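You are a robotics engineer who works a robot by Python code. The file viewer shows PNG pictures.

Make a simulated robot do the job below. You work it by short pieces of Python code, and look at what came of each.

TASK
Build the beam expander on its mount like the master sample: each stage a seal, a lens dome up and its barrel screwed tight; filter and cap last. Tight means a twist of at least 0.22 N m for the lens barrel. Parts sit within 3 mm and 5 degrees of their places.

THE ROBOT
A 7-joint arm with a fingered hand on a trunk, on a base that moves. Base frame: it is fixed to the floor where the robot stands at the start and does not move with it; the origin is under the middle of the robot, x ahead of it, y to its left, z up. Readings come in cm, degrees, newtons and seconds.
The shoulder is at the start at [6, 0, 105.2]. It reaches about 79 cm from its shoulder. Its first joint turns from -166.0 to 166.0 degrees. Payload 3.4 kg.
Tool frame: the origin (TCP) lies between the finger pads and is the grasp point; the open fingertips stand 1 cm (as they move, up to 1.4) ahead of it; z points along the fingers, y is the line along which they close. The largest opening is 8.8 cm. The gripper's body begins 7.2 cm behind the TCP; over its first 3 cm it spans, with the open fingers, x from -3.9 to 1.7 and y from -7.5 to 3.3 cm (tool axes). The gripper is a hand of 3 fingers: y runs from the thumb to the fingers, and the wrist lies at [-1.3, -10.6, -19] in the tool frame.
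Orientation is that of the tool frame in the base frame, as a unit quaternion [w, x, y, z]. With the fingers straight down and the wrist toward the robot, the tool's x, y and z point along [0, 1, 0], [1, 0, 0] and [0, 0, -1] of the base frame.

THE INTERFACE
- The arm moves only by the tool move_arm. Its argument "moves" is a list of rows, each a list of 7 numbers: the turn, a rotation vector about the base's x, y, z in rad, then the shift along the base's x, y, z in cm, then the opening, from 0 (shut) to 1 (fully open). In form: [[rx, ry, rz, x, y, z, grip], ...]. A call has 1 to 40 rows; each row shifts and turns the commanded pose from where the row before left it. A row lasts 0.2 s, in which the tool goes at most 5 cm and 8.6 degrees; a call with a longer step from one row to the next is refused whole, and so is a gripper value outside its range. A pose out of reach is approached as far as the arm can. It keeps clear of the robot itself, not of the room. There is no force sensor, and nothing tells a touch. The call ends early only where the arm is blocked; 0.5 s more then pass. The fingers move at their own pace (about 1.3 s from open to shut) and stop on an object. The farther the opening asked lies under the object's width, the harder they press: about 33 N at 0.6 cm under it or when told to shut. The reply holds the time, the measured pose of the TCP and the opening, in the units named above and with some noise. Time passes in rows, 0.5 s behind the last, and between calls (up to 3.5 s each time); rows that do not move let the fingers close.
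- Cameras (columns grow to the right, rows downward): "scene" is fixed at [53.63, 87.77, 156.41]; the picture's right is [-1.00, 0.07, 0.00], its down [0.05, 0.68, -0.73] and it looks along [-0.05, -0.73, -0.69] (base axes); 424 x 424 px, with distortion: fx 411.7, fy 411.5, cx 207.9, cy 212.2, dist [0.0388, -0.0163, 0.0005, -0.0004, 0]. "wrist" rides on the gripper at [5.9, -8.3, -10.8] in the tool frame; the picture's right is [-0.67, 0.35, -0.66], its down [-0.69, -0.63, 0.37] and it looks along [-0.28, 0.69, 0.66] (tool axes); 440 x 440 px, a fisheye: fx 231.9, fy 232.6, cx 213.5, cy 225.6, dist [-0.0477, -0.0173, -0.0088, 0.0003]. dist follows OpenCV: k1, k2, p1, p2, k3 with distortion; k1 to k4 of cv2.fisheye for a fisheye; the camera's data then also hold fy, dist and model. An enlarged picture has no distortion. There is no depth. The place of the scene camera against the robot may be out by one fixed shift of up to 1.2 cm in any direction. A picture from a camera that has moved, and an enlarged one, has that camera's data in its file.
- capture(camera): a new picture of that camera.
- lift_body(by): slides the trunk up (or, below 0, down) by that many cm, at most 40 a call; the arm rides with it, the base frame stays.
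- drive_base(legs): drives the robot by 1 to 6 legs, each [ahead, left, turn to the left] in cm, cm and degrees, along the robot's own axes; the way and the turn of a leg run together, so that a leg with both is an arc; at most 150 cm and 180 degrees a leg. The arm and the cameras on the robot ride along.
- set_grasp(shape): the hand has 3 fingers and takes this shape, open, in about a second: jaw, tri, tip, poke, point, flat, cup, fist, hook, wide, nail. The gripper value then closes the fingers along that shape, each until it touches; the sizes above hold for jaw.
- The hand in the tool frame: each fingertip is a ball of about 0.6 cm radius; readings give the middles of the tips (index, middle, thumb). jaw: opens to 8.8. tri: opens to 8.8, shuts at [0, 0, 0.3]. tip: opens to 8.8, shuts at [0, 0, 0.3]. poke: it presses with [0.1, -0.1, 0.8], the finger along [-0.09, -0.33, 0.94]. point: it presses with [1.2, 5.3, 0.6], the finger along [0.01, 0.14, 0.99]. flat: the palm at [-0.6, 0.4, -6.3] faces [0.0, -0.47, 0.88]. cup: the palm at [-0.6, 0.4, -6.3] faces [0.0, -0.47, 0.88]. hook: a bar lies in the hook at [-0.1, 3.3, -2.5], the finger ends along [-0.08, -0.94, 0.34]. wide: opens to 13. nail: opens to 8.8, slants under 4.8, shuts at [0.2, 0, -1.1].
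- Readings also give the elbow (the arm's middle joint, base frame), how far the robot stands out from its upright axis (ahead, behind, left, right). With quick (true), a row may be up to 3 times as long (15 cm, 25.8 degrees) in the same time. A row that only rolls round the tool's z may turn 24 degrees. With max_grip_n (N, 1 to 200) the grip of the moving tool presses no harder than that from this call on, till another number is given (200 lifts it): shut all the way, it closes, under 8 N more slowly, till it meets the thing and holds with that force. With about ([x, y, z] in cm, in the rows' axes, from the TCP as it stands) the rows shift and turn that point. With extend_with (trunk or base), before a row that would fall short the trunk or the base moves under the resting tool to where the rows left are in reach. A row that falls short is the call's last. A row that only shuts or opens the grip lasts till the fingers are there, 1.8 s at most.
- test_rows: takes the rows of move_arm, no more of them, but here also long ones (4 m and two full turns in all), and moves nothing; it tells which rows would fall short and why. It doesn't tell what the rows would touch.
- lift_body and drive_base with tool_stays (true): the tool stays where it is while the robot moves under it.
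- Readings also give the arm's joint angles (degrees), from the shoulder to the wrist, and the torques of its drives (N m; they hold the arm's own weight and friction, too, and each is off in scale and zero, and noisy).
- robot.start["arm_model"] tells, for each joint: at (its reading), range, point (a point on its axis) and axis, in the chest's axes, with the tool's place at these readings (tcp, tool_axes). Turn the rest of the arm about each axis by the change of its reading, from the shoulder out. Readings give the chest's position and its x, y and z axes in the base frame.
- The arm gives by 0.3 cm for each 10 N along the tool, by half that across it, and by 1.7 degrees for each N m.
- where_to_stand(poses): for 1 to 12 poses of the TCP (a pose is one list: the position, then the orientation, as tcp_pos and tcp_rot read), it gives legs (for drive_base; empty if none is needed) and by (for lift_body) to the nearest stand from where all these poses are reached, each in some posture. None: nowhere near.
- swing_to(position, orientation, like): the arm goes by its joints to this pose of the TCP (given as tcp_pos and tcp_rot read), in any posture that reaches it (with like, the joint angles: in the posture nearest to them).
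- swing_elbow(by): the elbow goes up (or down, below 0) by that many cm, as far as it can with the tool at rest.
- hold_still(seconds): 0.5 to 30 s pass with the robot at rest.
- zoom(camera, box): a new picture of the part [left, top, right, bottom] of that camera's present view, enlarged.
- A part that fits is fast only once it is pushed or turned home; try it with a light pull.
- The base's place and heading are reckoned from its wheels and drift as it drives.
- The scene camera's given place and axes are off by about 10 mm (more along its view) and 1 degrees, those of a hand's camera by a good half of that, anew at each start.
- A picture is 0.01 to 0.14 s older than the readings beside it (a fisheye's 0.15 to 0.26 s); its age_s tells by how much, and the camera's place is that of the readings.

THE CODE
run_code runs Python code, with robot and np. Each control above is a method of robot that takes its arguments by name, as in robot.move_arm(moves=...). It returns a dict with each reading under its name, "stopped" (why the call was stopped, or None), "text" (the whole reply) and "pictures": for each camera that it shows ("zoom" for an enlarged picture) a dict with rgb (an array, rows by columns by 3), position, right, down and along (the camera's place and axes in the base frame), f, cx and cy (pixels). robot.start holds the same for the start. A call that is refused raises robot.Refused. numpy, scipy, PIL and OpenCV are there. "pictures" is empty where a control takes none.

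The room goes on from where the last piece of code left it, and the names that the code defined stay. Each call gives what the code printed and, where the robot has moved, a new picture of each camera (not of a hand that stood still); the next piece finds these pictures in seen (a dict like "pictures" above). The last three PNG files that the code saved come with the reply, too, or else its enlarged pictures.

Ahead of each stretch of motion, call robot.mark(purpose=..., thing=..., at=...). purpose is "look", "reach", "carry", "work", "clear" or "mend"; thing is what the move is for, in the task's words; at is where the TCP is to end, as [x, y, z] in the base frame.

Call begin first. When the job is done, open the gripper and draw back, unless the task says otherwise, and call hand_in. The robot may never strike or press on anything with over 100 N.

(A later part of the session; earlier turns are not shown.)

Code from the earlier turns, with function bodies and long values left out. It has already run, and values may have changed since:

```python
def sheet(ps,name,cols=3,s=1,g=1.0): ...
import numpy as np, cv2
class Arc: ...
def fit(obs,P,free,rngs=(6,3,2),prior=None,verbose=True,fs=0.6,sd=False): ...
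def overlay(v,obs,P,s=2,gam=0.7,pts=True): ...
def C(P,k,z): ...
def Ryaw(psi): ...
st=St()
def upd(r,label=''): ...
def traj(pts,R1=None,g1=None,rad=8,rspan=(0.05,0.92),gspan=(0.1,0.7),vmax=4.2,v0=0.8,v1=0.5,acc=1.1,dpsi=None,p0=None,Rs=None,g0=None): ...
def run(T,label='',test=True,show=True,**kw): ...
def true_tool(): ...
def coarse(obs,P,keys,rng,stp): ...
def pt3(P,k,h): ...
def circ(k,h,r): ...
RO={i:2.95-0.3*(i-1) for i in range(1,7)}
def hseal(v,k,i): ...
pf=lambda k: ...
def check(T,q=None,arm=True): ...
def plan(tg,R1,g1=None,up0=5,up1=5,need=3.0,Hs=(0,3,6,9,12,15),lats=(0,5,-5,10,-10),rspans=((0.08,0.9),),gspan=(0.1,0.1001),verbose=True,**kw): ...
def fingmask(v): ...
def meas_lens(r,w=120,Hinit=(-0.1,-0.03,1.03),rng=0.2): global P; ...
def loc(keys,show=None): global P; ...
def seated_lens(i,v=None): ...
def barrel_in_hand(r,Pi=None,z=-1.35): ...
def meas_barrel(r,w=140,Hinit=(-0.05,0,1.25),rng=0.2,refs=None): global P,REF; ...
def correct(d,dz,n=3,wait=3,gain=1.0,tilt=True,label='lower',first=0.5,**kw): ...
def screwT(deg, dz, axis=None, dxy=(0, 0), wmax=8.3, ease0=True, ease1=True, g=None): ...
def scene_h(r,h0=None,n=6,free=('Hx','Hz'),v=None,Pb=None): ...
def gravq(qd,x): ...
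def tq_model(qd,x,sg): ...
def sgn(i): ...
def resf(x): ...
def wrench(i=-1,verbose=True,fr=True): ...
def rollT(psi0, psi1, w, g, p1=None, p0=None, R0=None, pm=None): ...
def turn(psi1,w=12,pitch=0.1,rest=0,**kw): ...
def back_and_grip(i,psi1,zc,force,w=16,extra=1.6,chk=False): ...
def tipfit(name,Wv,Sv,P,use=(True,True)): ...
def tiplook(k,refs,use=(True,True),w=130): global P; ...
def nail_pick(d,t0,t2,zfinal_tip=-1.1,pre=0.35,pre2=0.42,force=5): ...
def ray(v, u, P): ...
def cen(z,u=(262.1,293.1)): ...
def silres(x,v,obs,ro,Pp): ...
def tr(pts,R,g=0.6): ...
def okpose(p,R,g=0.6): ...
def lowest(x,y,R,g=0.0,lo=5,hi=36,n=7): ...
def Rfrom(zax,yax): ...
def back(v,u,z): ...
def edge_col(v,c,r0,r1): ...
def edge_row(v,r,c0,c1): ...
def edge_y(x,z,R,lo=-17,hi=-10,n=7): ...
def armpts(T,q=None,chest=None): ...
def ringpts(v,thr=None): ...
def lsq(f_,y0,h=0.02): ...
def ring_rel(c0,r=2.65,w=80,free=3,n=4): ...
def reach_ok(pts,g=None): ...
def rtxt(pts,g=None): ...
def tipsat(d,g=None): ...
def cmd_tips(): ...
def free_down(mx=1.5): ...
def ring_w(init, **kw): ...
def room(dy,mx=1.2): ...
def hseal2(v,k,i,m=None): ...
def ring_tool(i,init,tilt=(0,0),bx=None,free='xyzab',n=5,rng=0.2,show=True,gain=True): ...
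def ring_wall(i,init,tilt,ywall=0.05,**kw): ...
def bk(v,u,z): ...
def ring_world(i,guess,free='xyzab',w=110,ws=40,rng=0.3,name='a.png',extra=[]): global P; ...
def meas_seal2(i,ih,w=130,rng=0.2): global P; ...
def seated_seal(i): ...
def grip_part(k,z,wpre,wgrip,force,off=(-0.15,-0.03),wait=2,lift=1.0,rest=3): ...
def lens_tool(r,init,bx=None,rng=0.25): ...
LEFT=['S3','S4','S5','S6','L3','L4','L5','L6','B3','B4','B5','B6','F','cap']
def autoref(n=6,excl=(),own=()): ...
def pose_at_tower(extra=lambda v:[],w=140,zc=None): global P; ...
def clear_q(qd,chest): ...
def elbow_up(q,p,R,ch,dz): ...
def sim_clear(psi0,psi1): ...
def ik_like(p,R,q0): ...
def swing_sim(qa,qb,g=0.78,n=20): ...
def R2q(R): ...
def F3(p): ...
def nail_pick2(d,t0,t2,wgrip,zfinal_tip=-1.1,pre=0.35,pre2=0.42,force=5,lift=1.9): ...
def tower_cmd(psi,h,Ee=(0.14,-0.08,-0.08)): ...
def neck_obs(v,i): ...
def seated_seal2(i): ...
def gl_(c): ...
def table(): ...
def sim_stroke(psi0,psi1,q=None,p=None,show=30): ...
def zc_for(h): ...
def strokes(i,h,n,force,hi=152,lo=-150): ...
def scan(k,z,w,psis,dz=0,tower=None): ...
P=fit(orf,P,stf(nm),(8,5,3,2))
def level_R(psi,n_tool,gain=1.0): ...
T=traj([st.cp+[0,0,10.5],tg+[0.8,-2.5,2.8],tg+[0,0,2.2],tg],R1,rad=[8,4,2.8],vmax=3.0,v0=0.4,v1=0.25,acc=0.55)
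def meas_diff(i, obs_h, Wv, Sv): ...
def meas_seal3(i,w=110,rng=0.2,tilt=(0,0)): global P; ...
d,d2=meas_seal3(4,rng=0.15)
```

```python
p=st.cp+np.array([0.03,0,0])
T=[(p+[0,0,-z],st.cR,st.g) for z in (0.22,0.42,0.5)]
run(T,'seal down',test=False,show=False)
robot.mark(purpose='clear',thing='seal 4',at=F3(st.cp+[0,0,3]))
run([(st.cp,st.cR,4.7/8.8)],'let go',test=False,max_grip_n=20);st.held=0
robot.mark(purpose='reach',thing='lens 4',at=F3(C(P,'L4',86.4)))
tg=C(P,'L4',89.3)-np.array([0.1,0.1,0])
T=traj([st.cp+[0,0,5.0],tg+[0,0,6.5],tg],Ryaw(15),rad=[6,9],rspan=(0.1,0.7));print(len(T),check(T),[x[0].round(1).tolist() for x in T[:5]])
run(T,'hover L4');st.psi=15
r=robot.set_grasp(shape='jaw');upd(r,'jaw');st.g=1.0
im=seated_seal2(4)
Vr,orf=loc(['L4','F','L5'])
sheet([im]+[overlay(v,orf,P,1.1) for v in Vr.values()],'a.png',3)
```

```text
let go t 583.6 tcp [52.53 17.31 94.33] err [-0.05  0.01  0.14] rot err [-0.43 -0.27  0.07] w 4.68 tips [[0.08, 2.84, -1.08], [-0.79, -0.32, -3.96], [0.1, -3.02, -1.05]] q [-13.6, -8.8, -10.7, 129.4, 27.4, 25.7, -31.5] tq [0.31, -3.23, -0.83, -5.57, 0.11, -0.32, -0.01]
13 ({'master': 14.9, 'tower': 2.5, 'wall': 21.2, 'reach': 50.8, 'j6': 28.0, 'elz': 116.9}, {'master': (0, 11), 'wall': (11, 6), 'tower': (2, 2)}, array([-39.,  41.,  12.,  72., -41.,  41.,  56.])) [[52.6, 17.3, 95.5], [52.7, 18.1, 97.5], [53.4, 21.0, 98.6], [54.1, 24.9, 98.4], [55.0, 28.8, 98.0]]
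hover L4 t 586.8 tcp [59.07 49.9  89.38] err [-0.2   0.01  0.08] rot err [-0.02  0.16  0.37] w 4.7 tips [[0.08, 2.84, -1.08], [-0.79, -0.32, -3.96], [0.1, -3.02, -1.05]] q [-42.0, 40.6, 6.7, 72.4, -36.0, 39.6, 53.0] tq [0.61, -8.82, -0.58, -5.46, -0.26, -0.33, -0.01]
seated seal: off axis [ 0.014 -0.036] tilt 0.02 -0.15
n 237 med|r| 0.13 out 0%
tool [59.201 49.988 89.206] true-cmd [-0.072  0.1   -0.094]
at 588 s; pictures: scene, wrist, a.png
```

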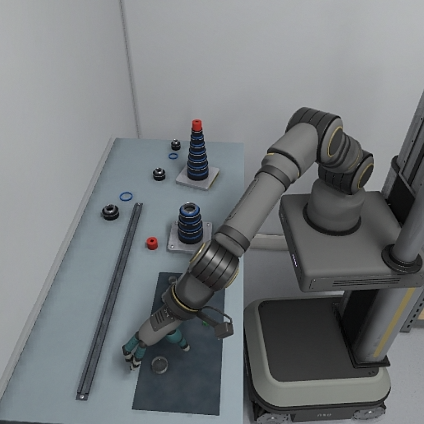

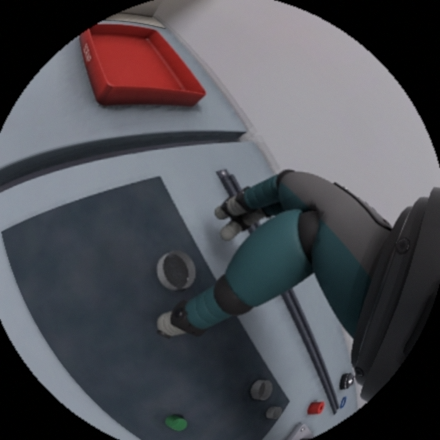

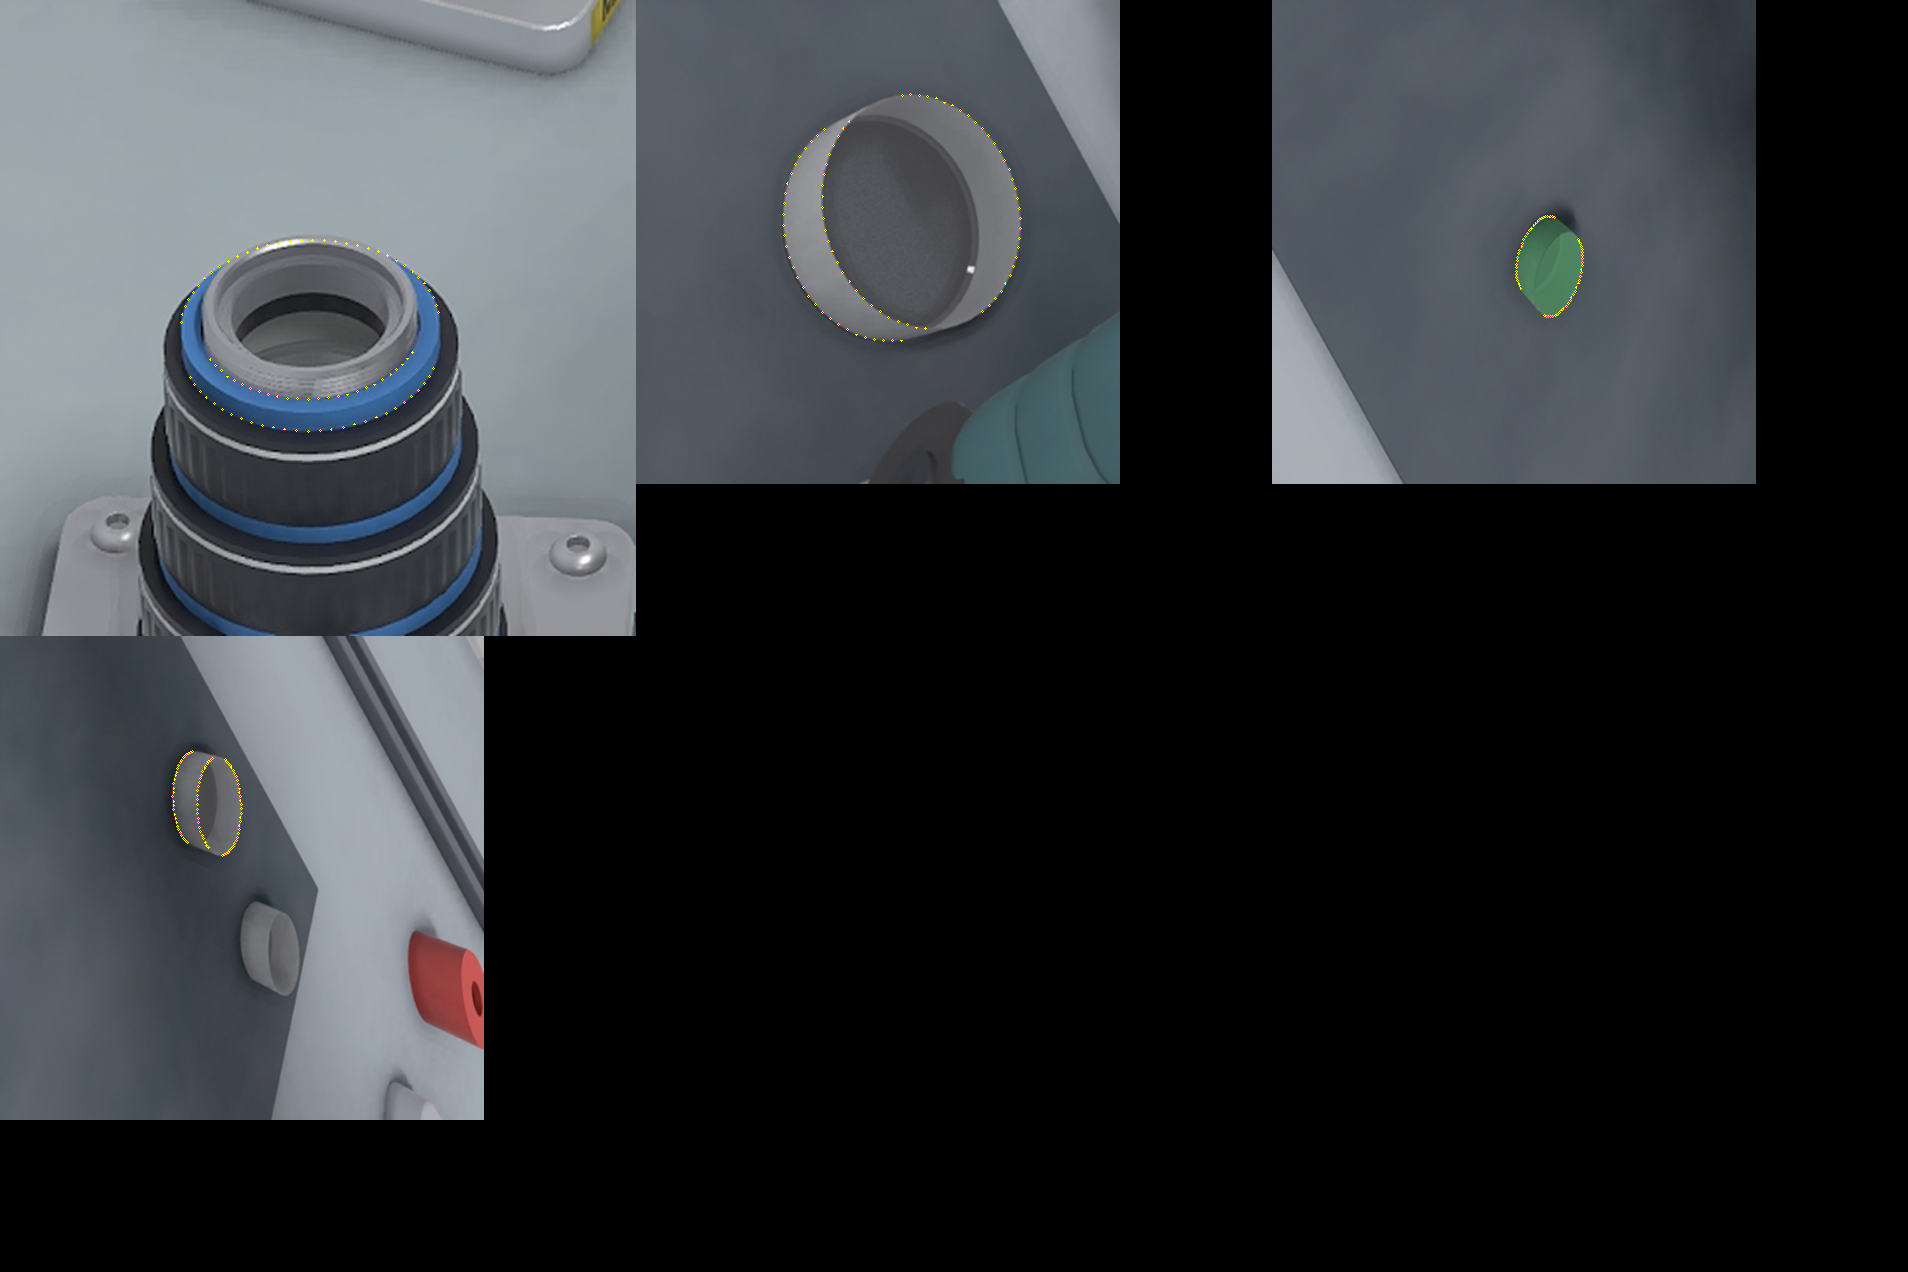

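```python
grip_part('L4',86.32,4.2,2.2,5,off=(-0.17,-0.08))
st.held=1.45
c=lens_tool(1.45,(-0.15,-0.08,1.02));sheet([lens_tool.img],'a.png',1)
```

```text
at [59.25 50.07 86.35] w 3.59
grip L4 t 592.3 tcp [59.54 50.07 87.47] err [ 0.06 -0.    0.06] rot err [-0.02  0.16  0.27] w 2.3 tips [[0.55, 1.76, 0.35], [-0.91, 1.77, 0.35], [0.04, -1.96, 0.3]] q [-42.6, 43.0, 5.7, 71.8, -36.7, 37.8, 54.2] tq [0.39, -8.69, -0.6, -5.8, -0.3, -0.32, -0.01]
lens bottom in tool [-0.208 -0.088  0.986] tilt -0.73 0.23
at 592 s; pictures: scene, wrist, a.png
```

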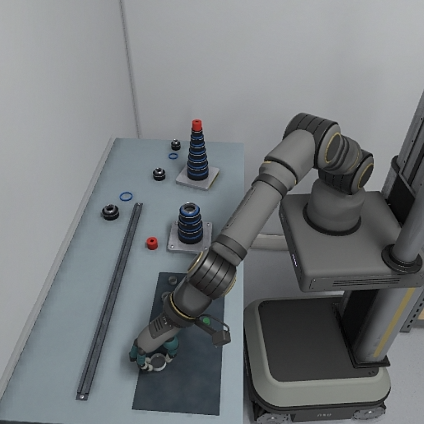

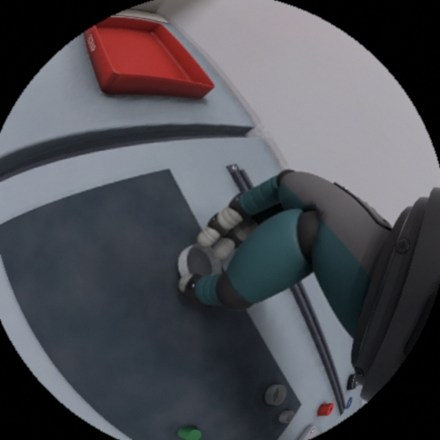

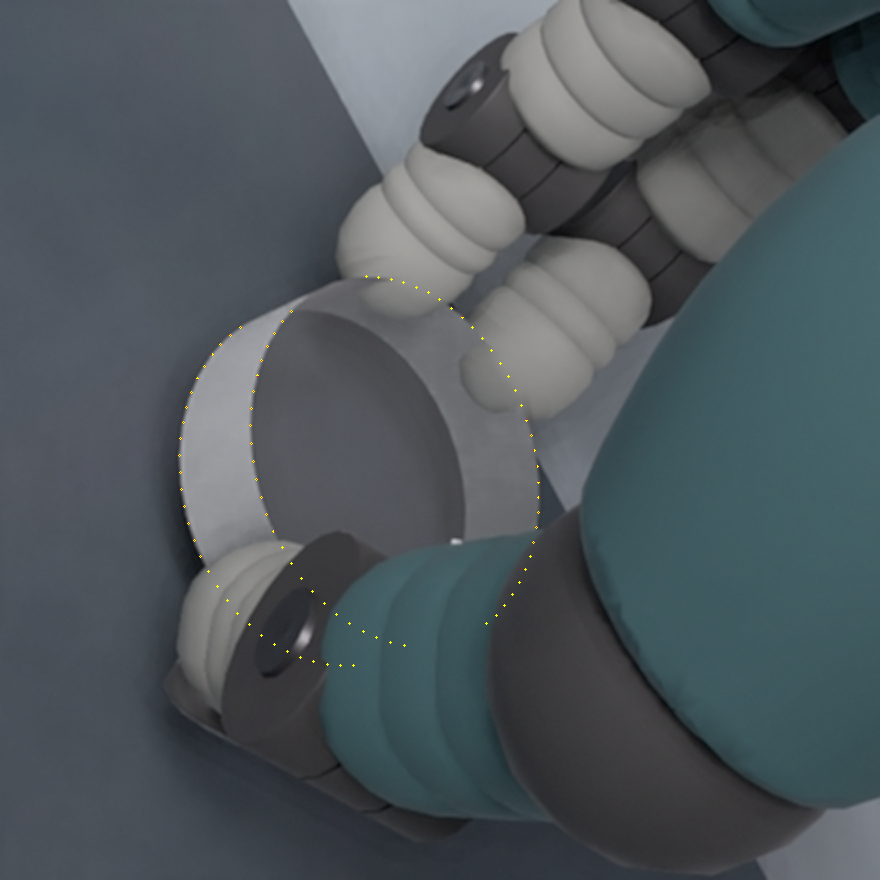

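```python
LEFT.remove('L4');st.inhand=c
tg=tower_cmd(15,0.45,Ee=(0.02,0.14,0.06))
robot.mark(purpose='carry',thing='lens 4',at=F3(tg-[0,0,0.7]))
T=traj([st.cp+[-0.3,-1,7],tg+[1,6,3.2],tg+[0,0,2.5],tg],rad=[9,8,3.2],vmax=4.0,v0=0.5,v1=0.25,acc=0.7)
print(len(T),check(T))
run(T+[T[-1]]*3,'over tower')
def meas_lens2(i,w=100,rng=0.2):
    d=meas_lens(RO[i]-0.6,w=w,Hinit=st.inhand,rng=rng);Wv,Sv=meas_lens.v[:2]
    d2=meas_diff(i,None,Wv,Sv);print('differential',d2);return d2
d=meas_lens2(4)
```

```text
15 ({'master': 17.2, 'tower': 3.5, 'wall': 21.7, 'reach': 50.3, 'j6': 28.5, 'elz': 116.7}, {'master': (14, 11), 'wall': (0, 6), 'tower': (10, 14)}, array([-15., -12.,  -7., 127.,   6.,  28., -12.]))
over tower t 596.0 tcp [52.63 17.59 96.85] err [0.05 0.07 0.05] rot err [-0.02  0.16  0.27] w 2.51 tips [[0.48, 1.6, 0.3], [-0.97, 1.75, 0.34], [-0.01, -1.91, 0.27]] q [-15.9, -11.4, -7.9, 126.3, 6.5, 28.5, -12.5] tq [0.48, -3.06, -0.68, -5.97, -0.03, -0.43, 0.07]
n 417 med|r| 0.15 out 2%
tool [52.651 17.612 96.803] true-cmd [0.07  0.091 0.002] tilt [0.016 0.136 0.344]
n 121 med|r| 0.15 out 0%
rim bottom from neck top [ 0.078 -0.12   0.428] tilt 1.07 -0.28 in tool [-0.284 -0.079  0.95 ] sd [0.005, 0.007, 0.007, 0.194, 0.165]
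top barrel as seen here [ 0.005 -0.007 -0.013]
differential [ 0.073 -0.113  0.441]
at 596 s; pictures: scene, wrist, a.png
```

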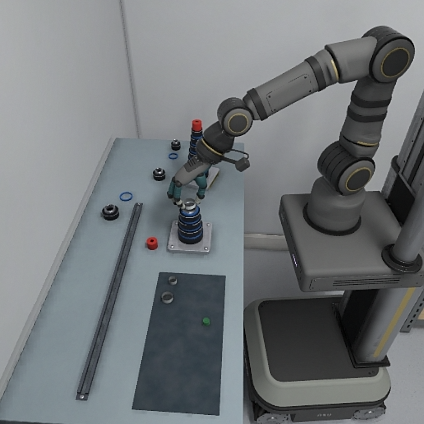

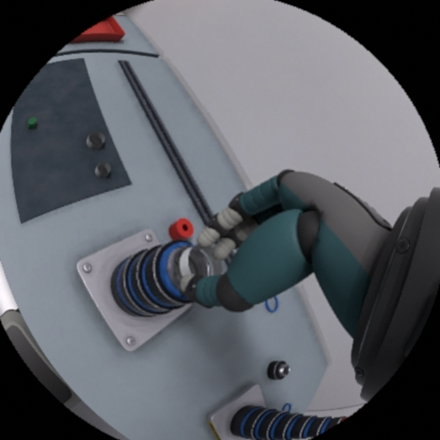

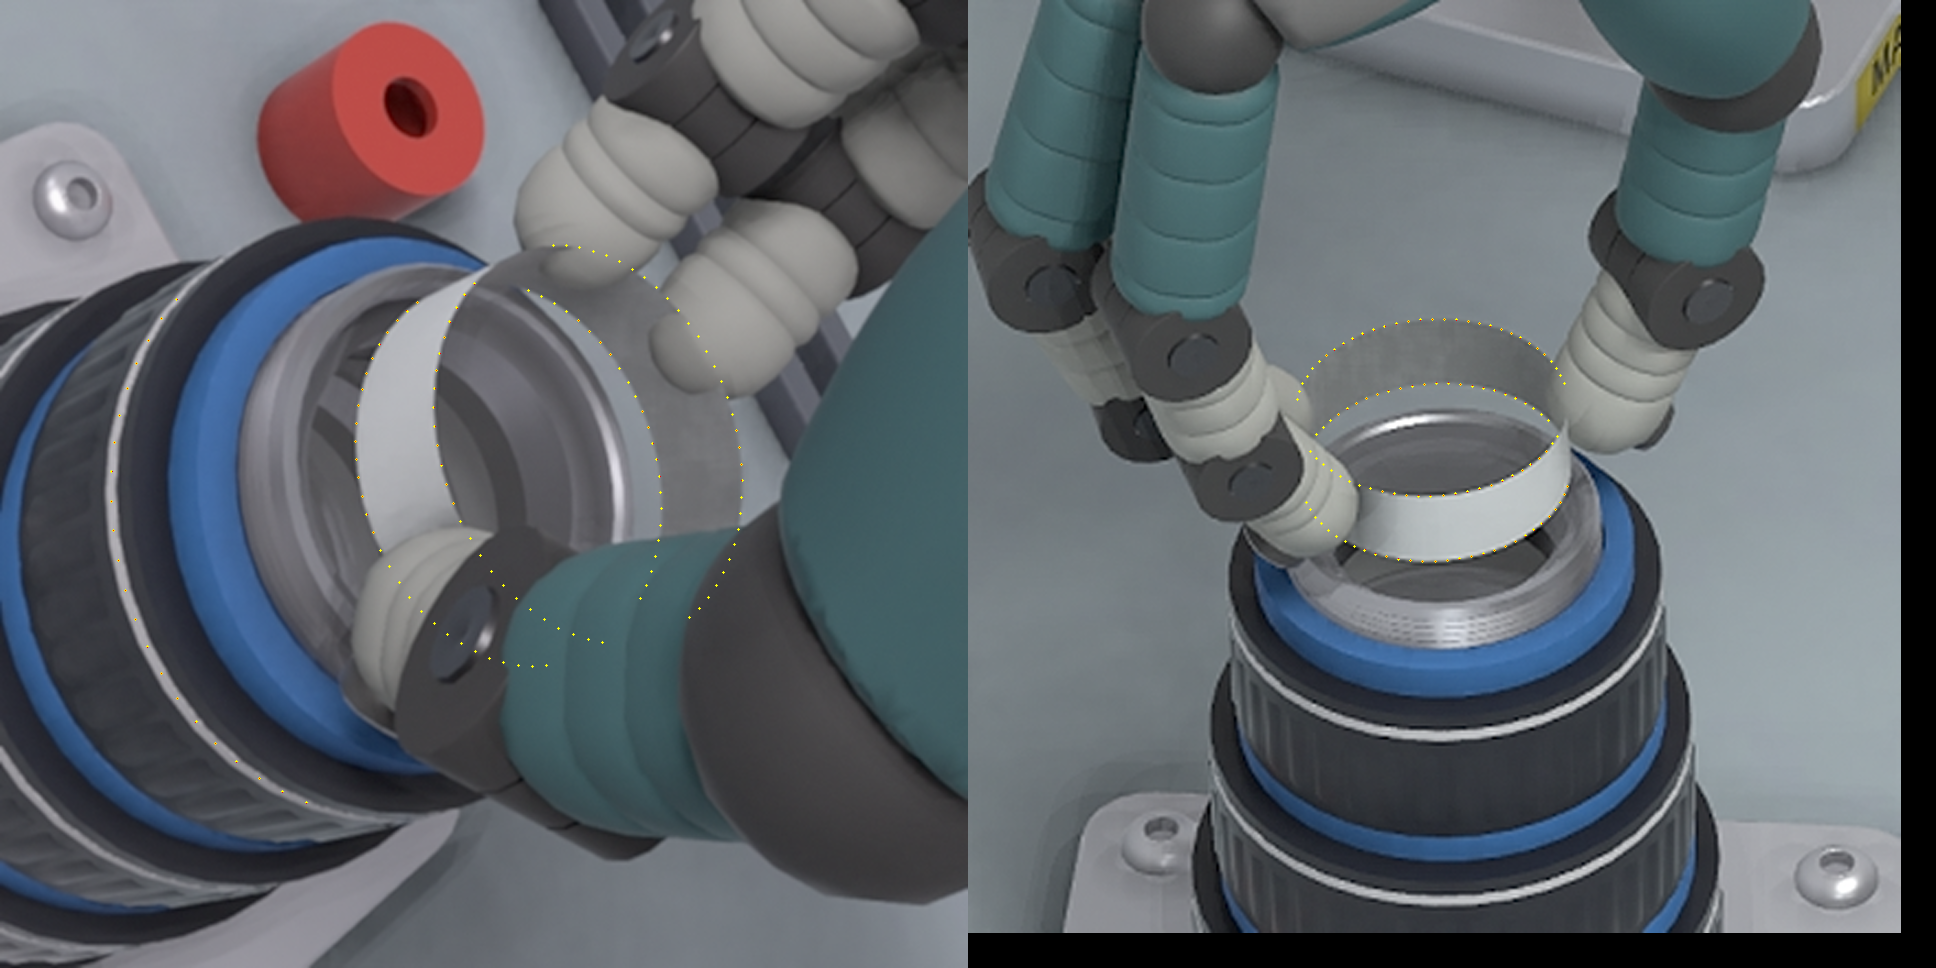

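```python
correct(d,0.06-d[2],n=2,wait=3)
d=meas_lens2(4,rng=0.1)
```

```text
lower t 597.1 tcp [52.48 17.6  96.41] err [-0.01 -0.04 -0.01] rot err [0.08 0.07 0.37] w 2.51 tips [[0.48, 1.6, 0.3], [-0.97, 1.75, 0.34], [-0.01, -1.91, 0.27]] q [-15.9, -12.0, -7.5, 127.9, 6.0, 26.5, -11.9] tq [0.49, -2.84, -0.81, -5.8, 0.03, -0.48, 0.0]
n 415 med|r| 0.12 out 1%
tool [52.535 17.751 96.433] true-cmd [0.045 0.113 0.015] tilt [0.175 0.17  0.353]
n 118 med|r| 0.18 out 7%
rim bottom from neck top [-0.031  0.025  0.066] tilt 0.08 -0.44 in tool [-0.275 -0.087  0.943] sd [0.006, 0.007, 0.007, 0.214, 0.189]
top barrel as seen here [ 0.005 -0.005 -0.012]
differential [-0.037  0.03   0.078]
at 597 s; pictures: scene, wrist, a.png
```

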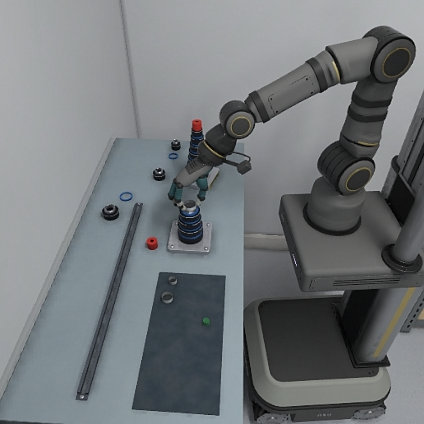

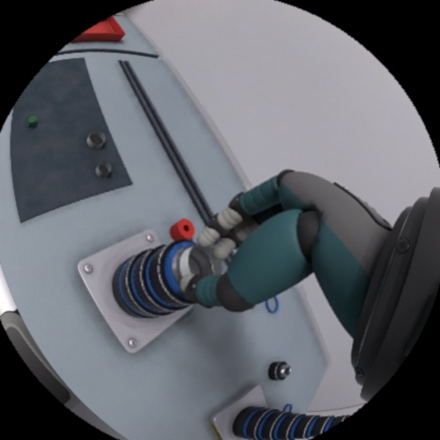

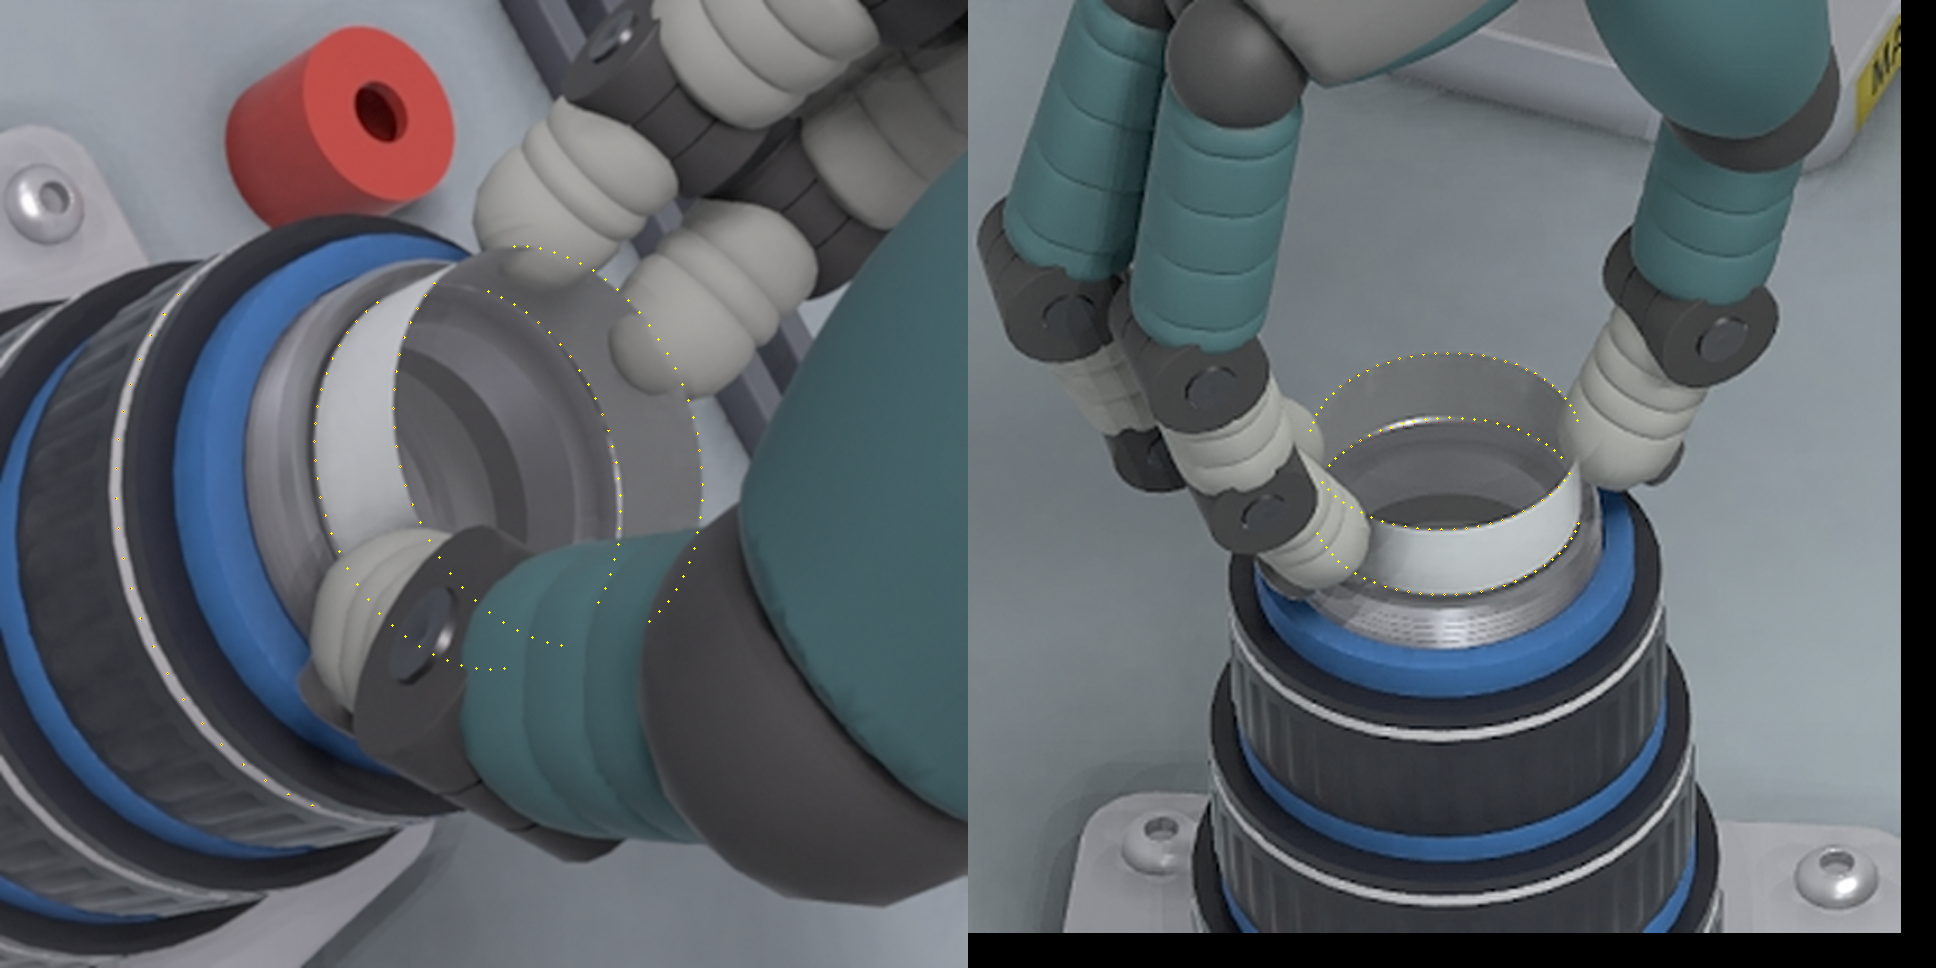

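```python
correct(d*np.array([0.8,0.8,1]),-0.22-d[2],n=3,wait=2,tilt=False,first=0.34);wrench()
d=meas_lens2(4,rng=0.1)
```

```text
lower t 598.2 tcp [52.58 17.65 96.31] err [0.06 0.04 0.19] rot err [ 0.17 -0.    0.44] w 2.32 tips [[0.6, 1.47, 0.29], [-0.97, 1.75, 0.34], [0.01, -1.76, 0.21]] q [-15.9, -11.8, -7.5, 128.1, 6.1, 25.9, -12.1] tq [0.64, -2.46, -0.91, -3.86, -0.13, 0.08, -0.07]
193 lower excess [ 0.26  0.88 -0.18  1.47 -0.16  0.6  -0.07] F [-1.9 -1.  -2.2] M [-0.003  0.001  0.021] sd [0.57 0.36 0.56 0.07 0.08 0.07]
n 416 med|r| 0.14 out 2%
tool [52.561 17.797 96.244] true-cmd [0.042 0.183 0.124] tilt [0.173 0.117 0.355]
n 84 med|r| 0.32 out 12%
rim bottom from neck top [ 0.037 -0.055 -0.147] tilt 1.07 2.45 in tool [-0.407 -0.081  0.967] sd [0.008, 0.009, 0.01, 0.288, 0.227]
top barrel as seen here [0.002 0.003 0.002]
differential [ 0.036 -0.058 -0.149]
at 598 s; pictures: scene, wrist, a.png
```

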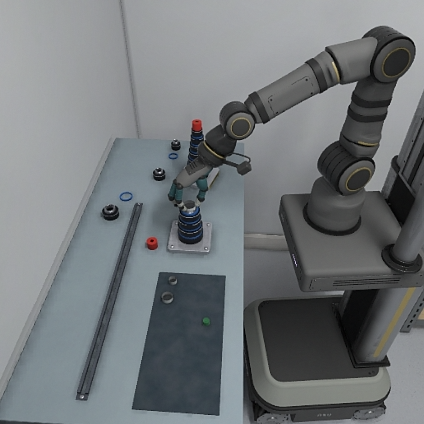

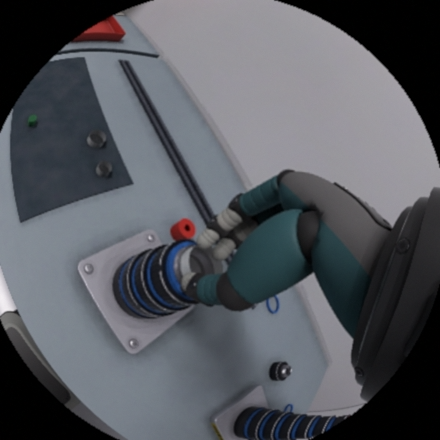

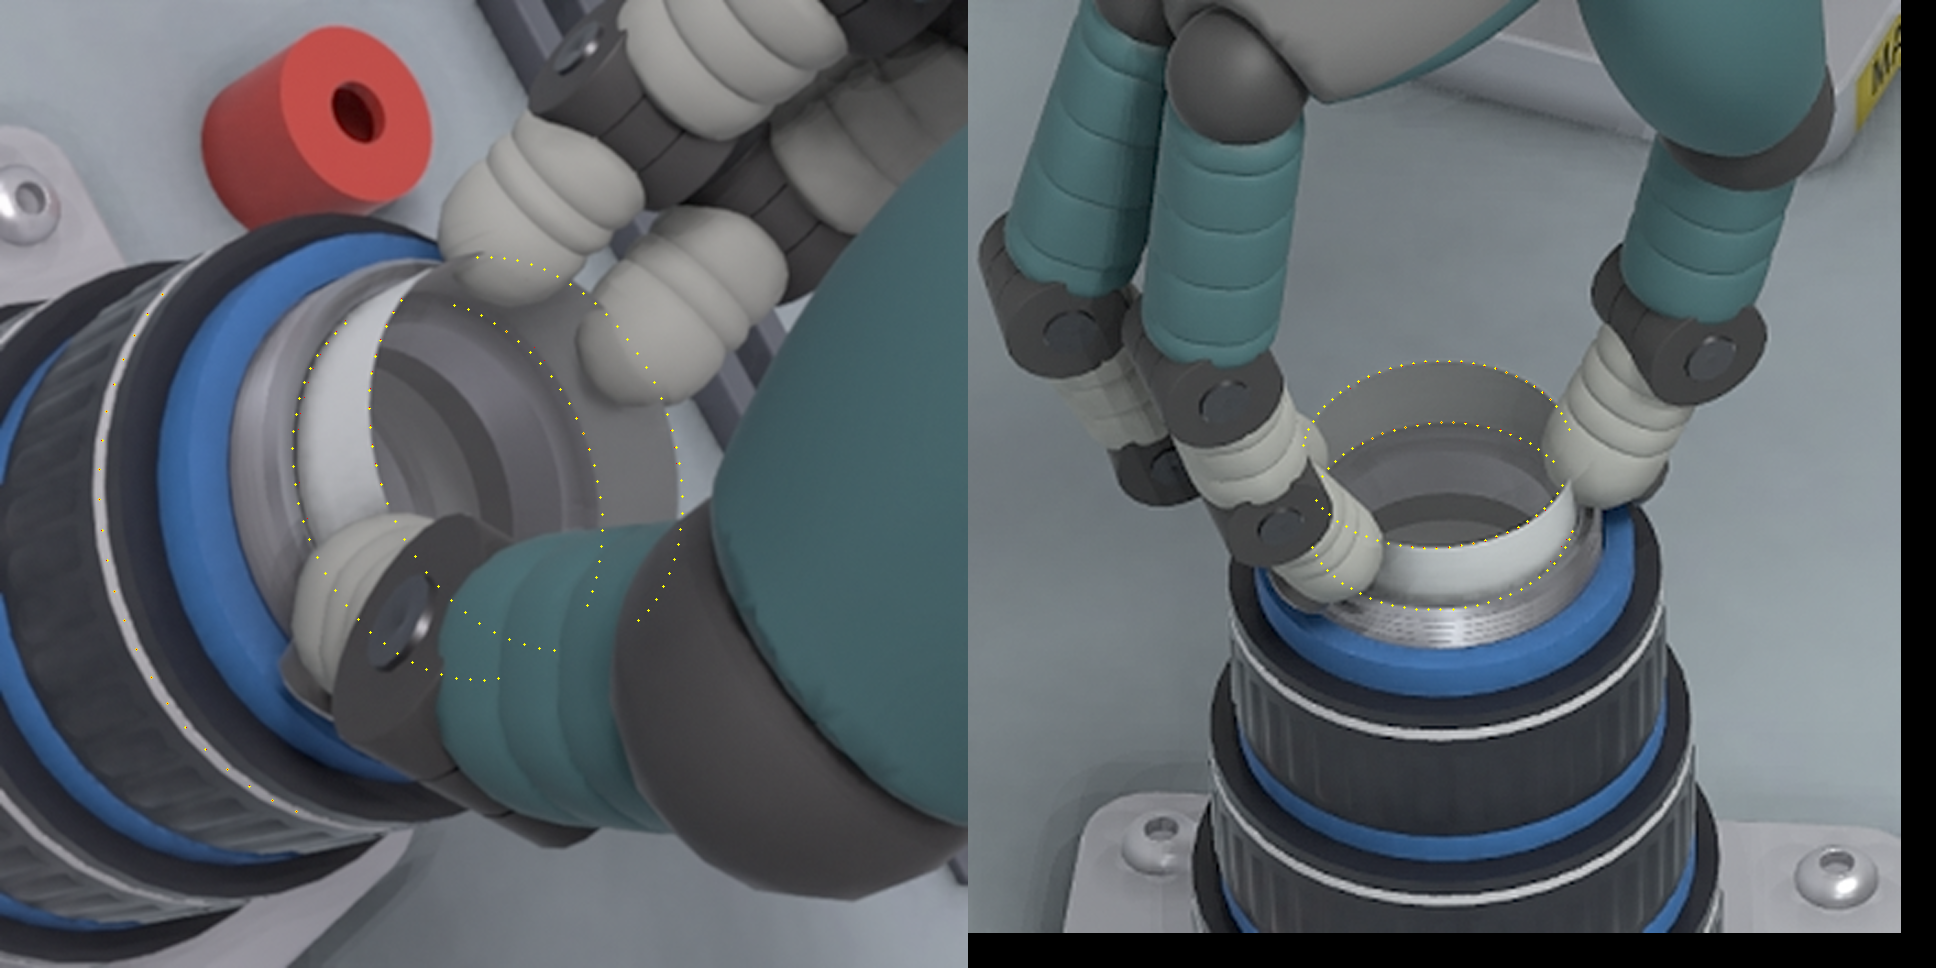

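```python
robot.mark(purpose='clear',thing='lens 4',at=F3(st.cp+[0,0,3]))
run([(st.cp+[0,0,0.1],st.cR,4.6/8.8)]*3,'open',test=False,max_grip_n=20);st.held=0
im=seated_lens(4);sheet([im],'a.png',1)
```

```text
open t 599.4 tcp [52.37 17.62 96.22] err [-0.15  0.01 -0.  ] rot err [0.08 0.07 0.37] w 4.21 tips [[0.52, 2.81, 0.43], [-1.09, 2.87, 0.34], [-0.02, -2.82, 0.24]] q [-15.9, -11.9, -7.5, 128.2, 6.1, 26.1, -12.1] tq [0.49, -2.81, -0.82, -6.02, 0.01, -0.46, 0.0]
n 53 med|r| 0.08 out 2%
seated lens [-0.03   0.    -0.229] tilt 0.09 -0.12
at 599 s; pictures: scene, wrist, a.png
```

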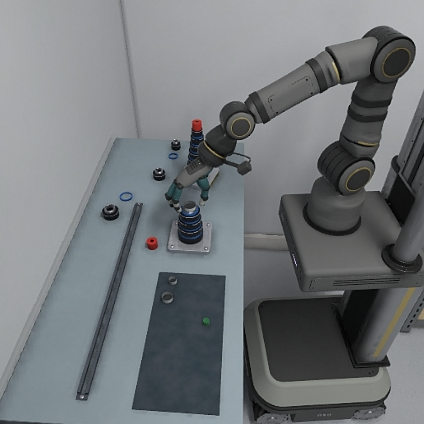

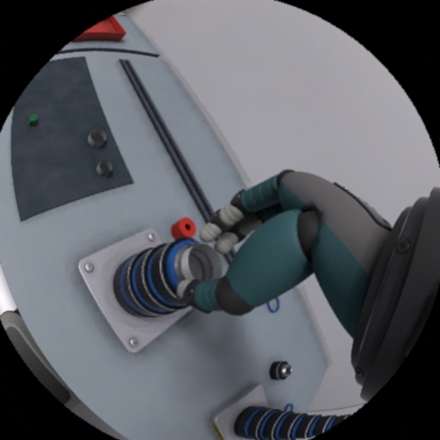

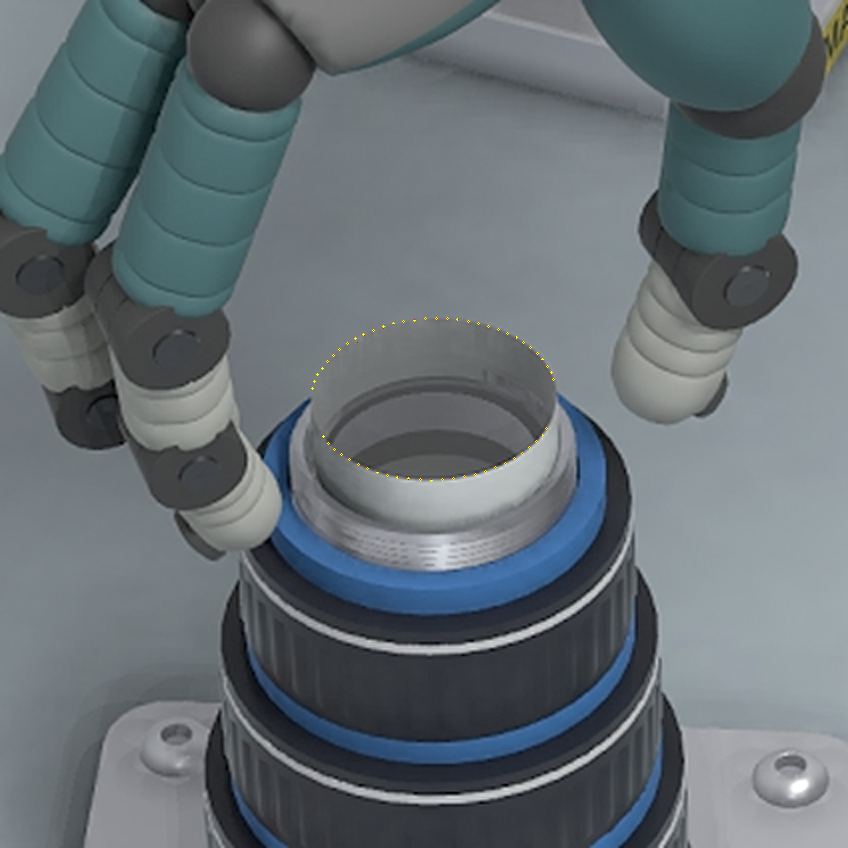

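```python
st.tower=P['Tz']+0.85+0.9
robot.mark(purpose='reach',thing='lens barrel 4',at=F3(C(P,'B4',86.33)))
tg=C(P,'B4',89.3)-np.array([0.1,0.1,0])
T=traj([st.cp+[0,0,5.5],tg+[0,0,7.5],tg],Ryaw(40),5.5/8.8,rad=[6,8],gspan=(0.3,0.3001),rspan=(0.1,0.8));cc=check(T);print(len(T),cc)
assert min(cc[0]['master'],cc[0]['tower'],cc[0]['wall'])>1.9
run(T+[T[-1]]*2,'hover B4');st.psi=40
Vr,orf=loc(['B4','S5','cap','B5'])
sheet([overlay(v,orf,P,1.1) for v in Vr.values()],'a.png',4)
```

```text
11 ({'master': 9.3, 'tower': 3.4, 'wall': 2.5, 'reach': 52.6, 'j6': 28.4, 'elz': 115.2}, {'master': (10, 15), 'wall': (9, 6), 'tower': (2, 2)}, array([  2.,  46., -16.,  64.,  50.,  56., -75.]))
hover B4 t 602.1 tcp [72.72  7.61 89.32] err [-0.01  0.06  0.02] rot err [-0.26 -0.01  0.31] w 5.77 tips [[0.48, 3.38, 0.35], [-1.0, 3.3, 0.46], [-0.05, -3.38, 0.31]] q [4.0, 46.0, -12.7, 64.2, 47.4, 54.6, -74.5] tq [0.2, -9.1, -1.3, -5.22, 0.33, -0.17, -0.01]
n 235 med|r| 0.17 out 2%
tool [72.863  7.678 89.315] true-cmd [0.13  0.126 0.015]
at 602 s; pictures: scene, wrist, a.png
```

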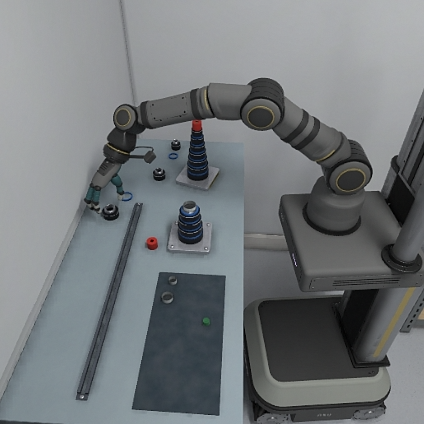

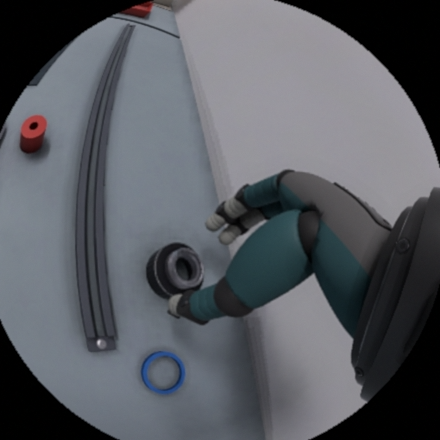

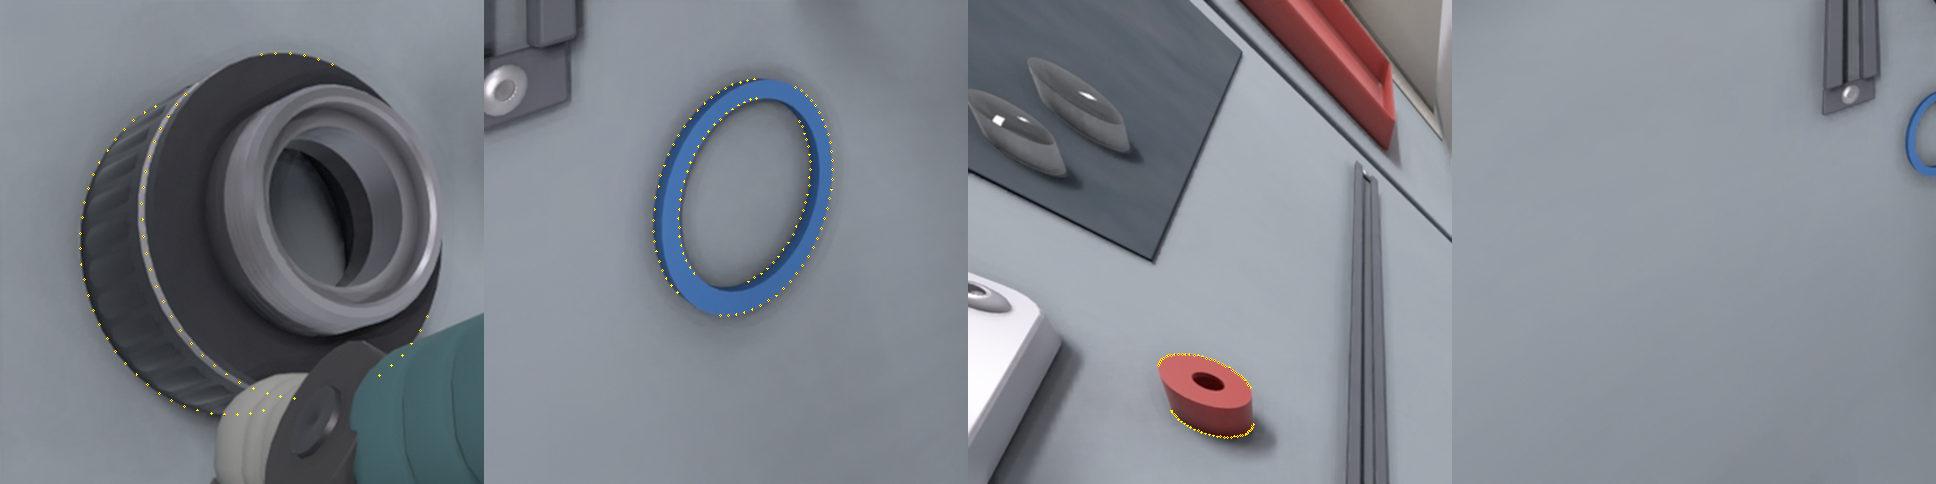

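```python
grip_part('B4',86.33,5.5,3.2,12,off=(-0.17,-0.05),wait=1,rest=1)
st.held=2.05;Pq=barrel_in_hand(2.05,z=-1.3)
st.inhand=np.array([Pq['Hx'],-Pq['Hy'],1.3]);LEFT.remove('B4')
tg=tower_cmd(140,1.15,Ee=(0.0,0.14,0.03))
for rs in ((0.08,0.9),(0.35,0.95)):
    T=plan(tg,Ryaw(140),up0=7,up1=2.5,need=2.4,dpsi=100,rspans=(rs,))
    print(clear_q(np.degrees(check.q),st.chest)[0].min());sim_stroke(140,-150,q=check.q,p=tg-[0,0,1.2],show=290)
```

```text
at [72.59  7.69 86.46] w 5.77
grip B4 t 606.1 tcp [72.64  7.73 87.4 ] err [0.01 0.04 0.09] rot err [-0.26 -0.01  0.31] w 3.33 tips [[0.51, 2.09, 0.32], [-0.92, 2.1, 0.46], [0.04, -2.61, 0.22]] q [4.5, 46.9, -11.5, 66.2, 48.1, 52.1, -76.6] tq [0.48, -9.01, -1.29, -5.58, 0.38, -0.06, 0.0]
  in hand [-0.248  0.113 -1.3   -1.315 -0.25 ]
plan rows 17 H,lat,rs (0, 5, (0.08, 0.9)) {'master': 8.9, 'tower': 2.6, 'wall': 3.1, 'reach': 55.7, 'j6': 53.4, 'elz': 114.5} {'master': (0, 16), 'wall': (0, 6), 'tower': (13, 14)} [  -1.   28.    1.   77.   24.  104. -138.]
19.0
140 [  -1.   28.    1.   78.   24.  102. -139.] 0.0 [ 30.  10. 121.] 18.4
-150 [  4.  35.  32.  72. -20. 114. 172.] 0.087 [ 33.  10. 119.] 22.1
plan rows 19 H,lat,rs (3, 0, (0.35, 0.95)) {'master': 8.9, 'tower': 4.3, 'wall': 3.1, 'reach': 53.0, 'j6': 53.4, 'elz': 115.4} {'master': (0, 16), 'wall': (0, 6), 'tower': (14, 14)} [  -1.   28.    1.   77.   24.  104. -138.]
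19.0
140 [  -1.   28.    1.   78.   24.  102. -139.] 0.0 [ 30.  10. 121.] 18.4
-150 [  4.  35.  32.  72. -20. 114. 172.] 0.086 [ 33.  10. 119.] 22.1
at 606 s; pictures: scene, wrist, 3396_zoom.png, 3397_zoom.png
```

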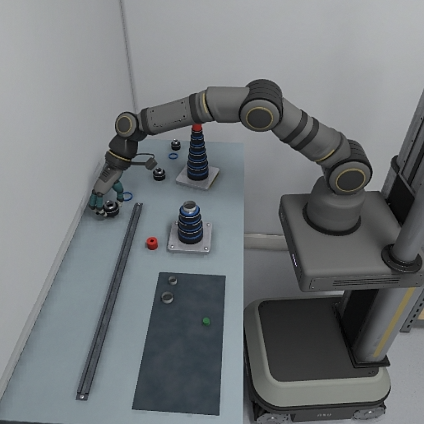

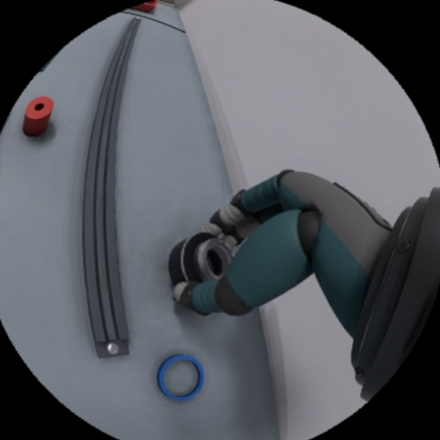

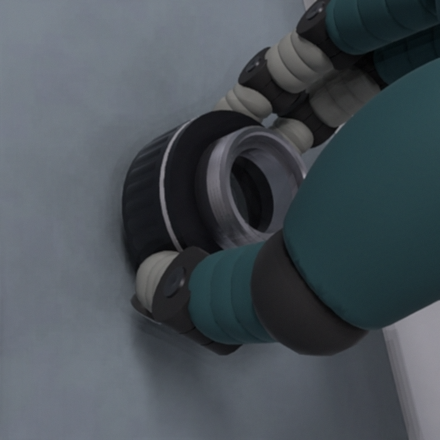

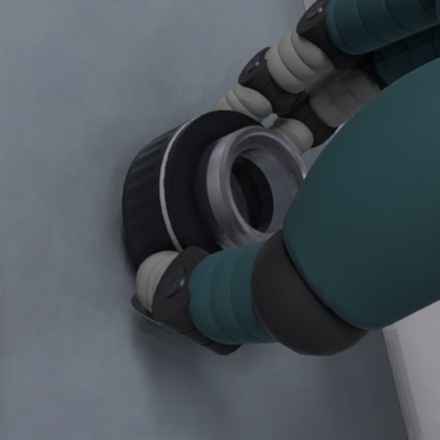

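```python
tg=tower_cmd(165,1.15,Ee=(0.0,0.14,0.03))
T=plan(tg,Ryaw(165),up0=7,up1=2.5,need=2.8,dpsi=125,rspans=((0.08,0.9),(0.2,0.95)))
assert plan.clear>2.7
robot.mark(purpose='carry',thing='lens barrel 4',at=F3(tg-[0,0,1.2]))
r=run(T+[T[-1]]*3,'over tower');st.psi=165
def meas_barrel2(i,w=120,rng=0.2,refs=None):
    d=meas_barrel(RO[i],w=w,Hinit=st.inhand,rng=rng,refs=refs);Wv,Sv=meas_barrel.v[:2]
    d2=meas_diff(i,None,Wv,Sv);print('differential',d2);return d2
d=meas_barrel2(4,refs=['cap','L6','L5'])
```

```text
plan rows 21 H,lat,rs (3, 5, (0.2, 0.95)) {'master': 8.9, 'tower': 4.5, 'wall': 3.1, 'reach': 56.3, 'j6': 53.4, 'elz': 115.2} {'master': (0, 16), 'wall': (0, 6), 'tower': (16, 14)} [   0.   33.   11.   69.   10.  112. -154.]
NOT RUN would fall short: row 15, 16 (row 15: joint 6 at its end (1 is at the shoulder); short by 0.9 cm and 4.0 degrees; another posture of the arm reaches the last pose; with extend_with the robot looks for a place from which the rows are in reach)
fingertips at the last pose, as now bent (base frame): [[50.2, 17.2, 97.6], [50.6, 18.5, 97.5], [54.9, 16.5, 97.7]]
n 186 med|r| 0.23 out 10%
tool [72.697  7.719 87.309] true-cmd [ 0.065  0.031 -0.005] tilt [-0.258 -0.026  0.215]
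n 0 med|r| nan out nan%
barrel bottom from neck top [20.001 -9.836 -9.564] tilt 0.0 0.0 in tool [-0.003 -0.169  1.449] sd [31.623, 31.623, 31.623, 31.623, 31.623]
top barrel as seen here [ 0.016 -0.113 -0.109]
differential [19.985 -9.723 -9.456]
at 606 s; pictures: scene, wrist, a.png
```

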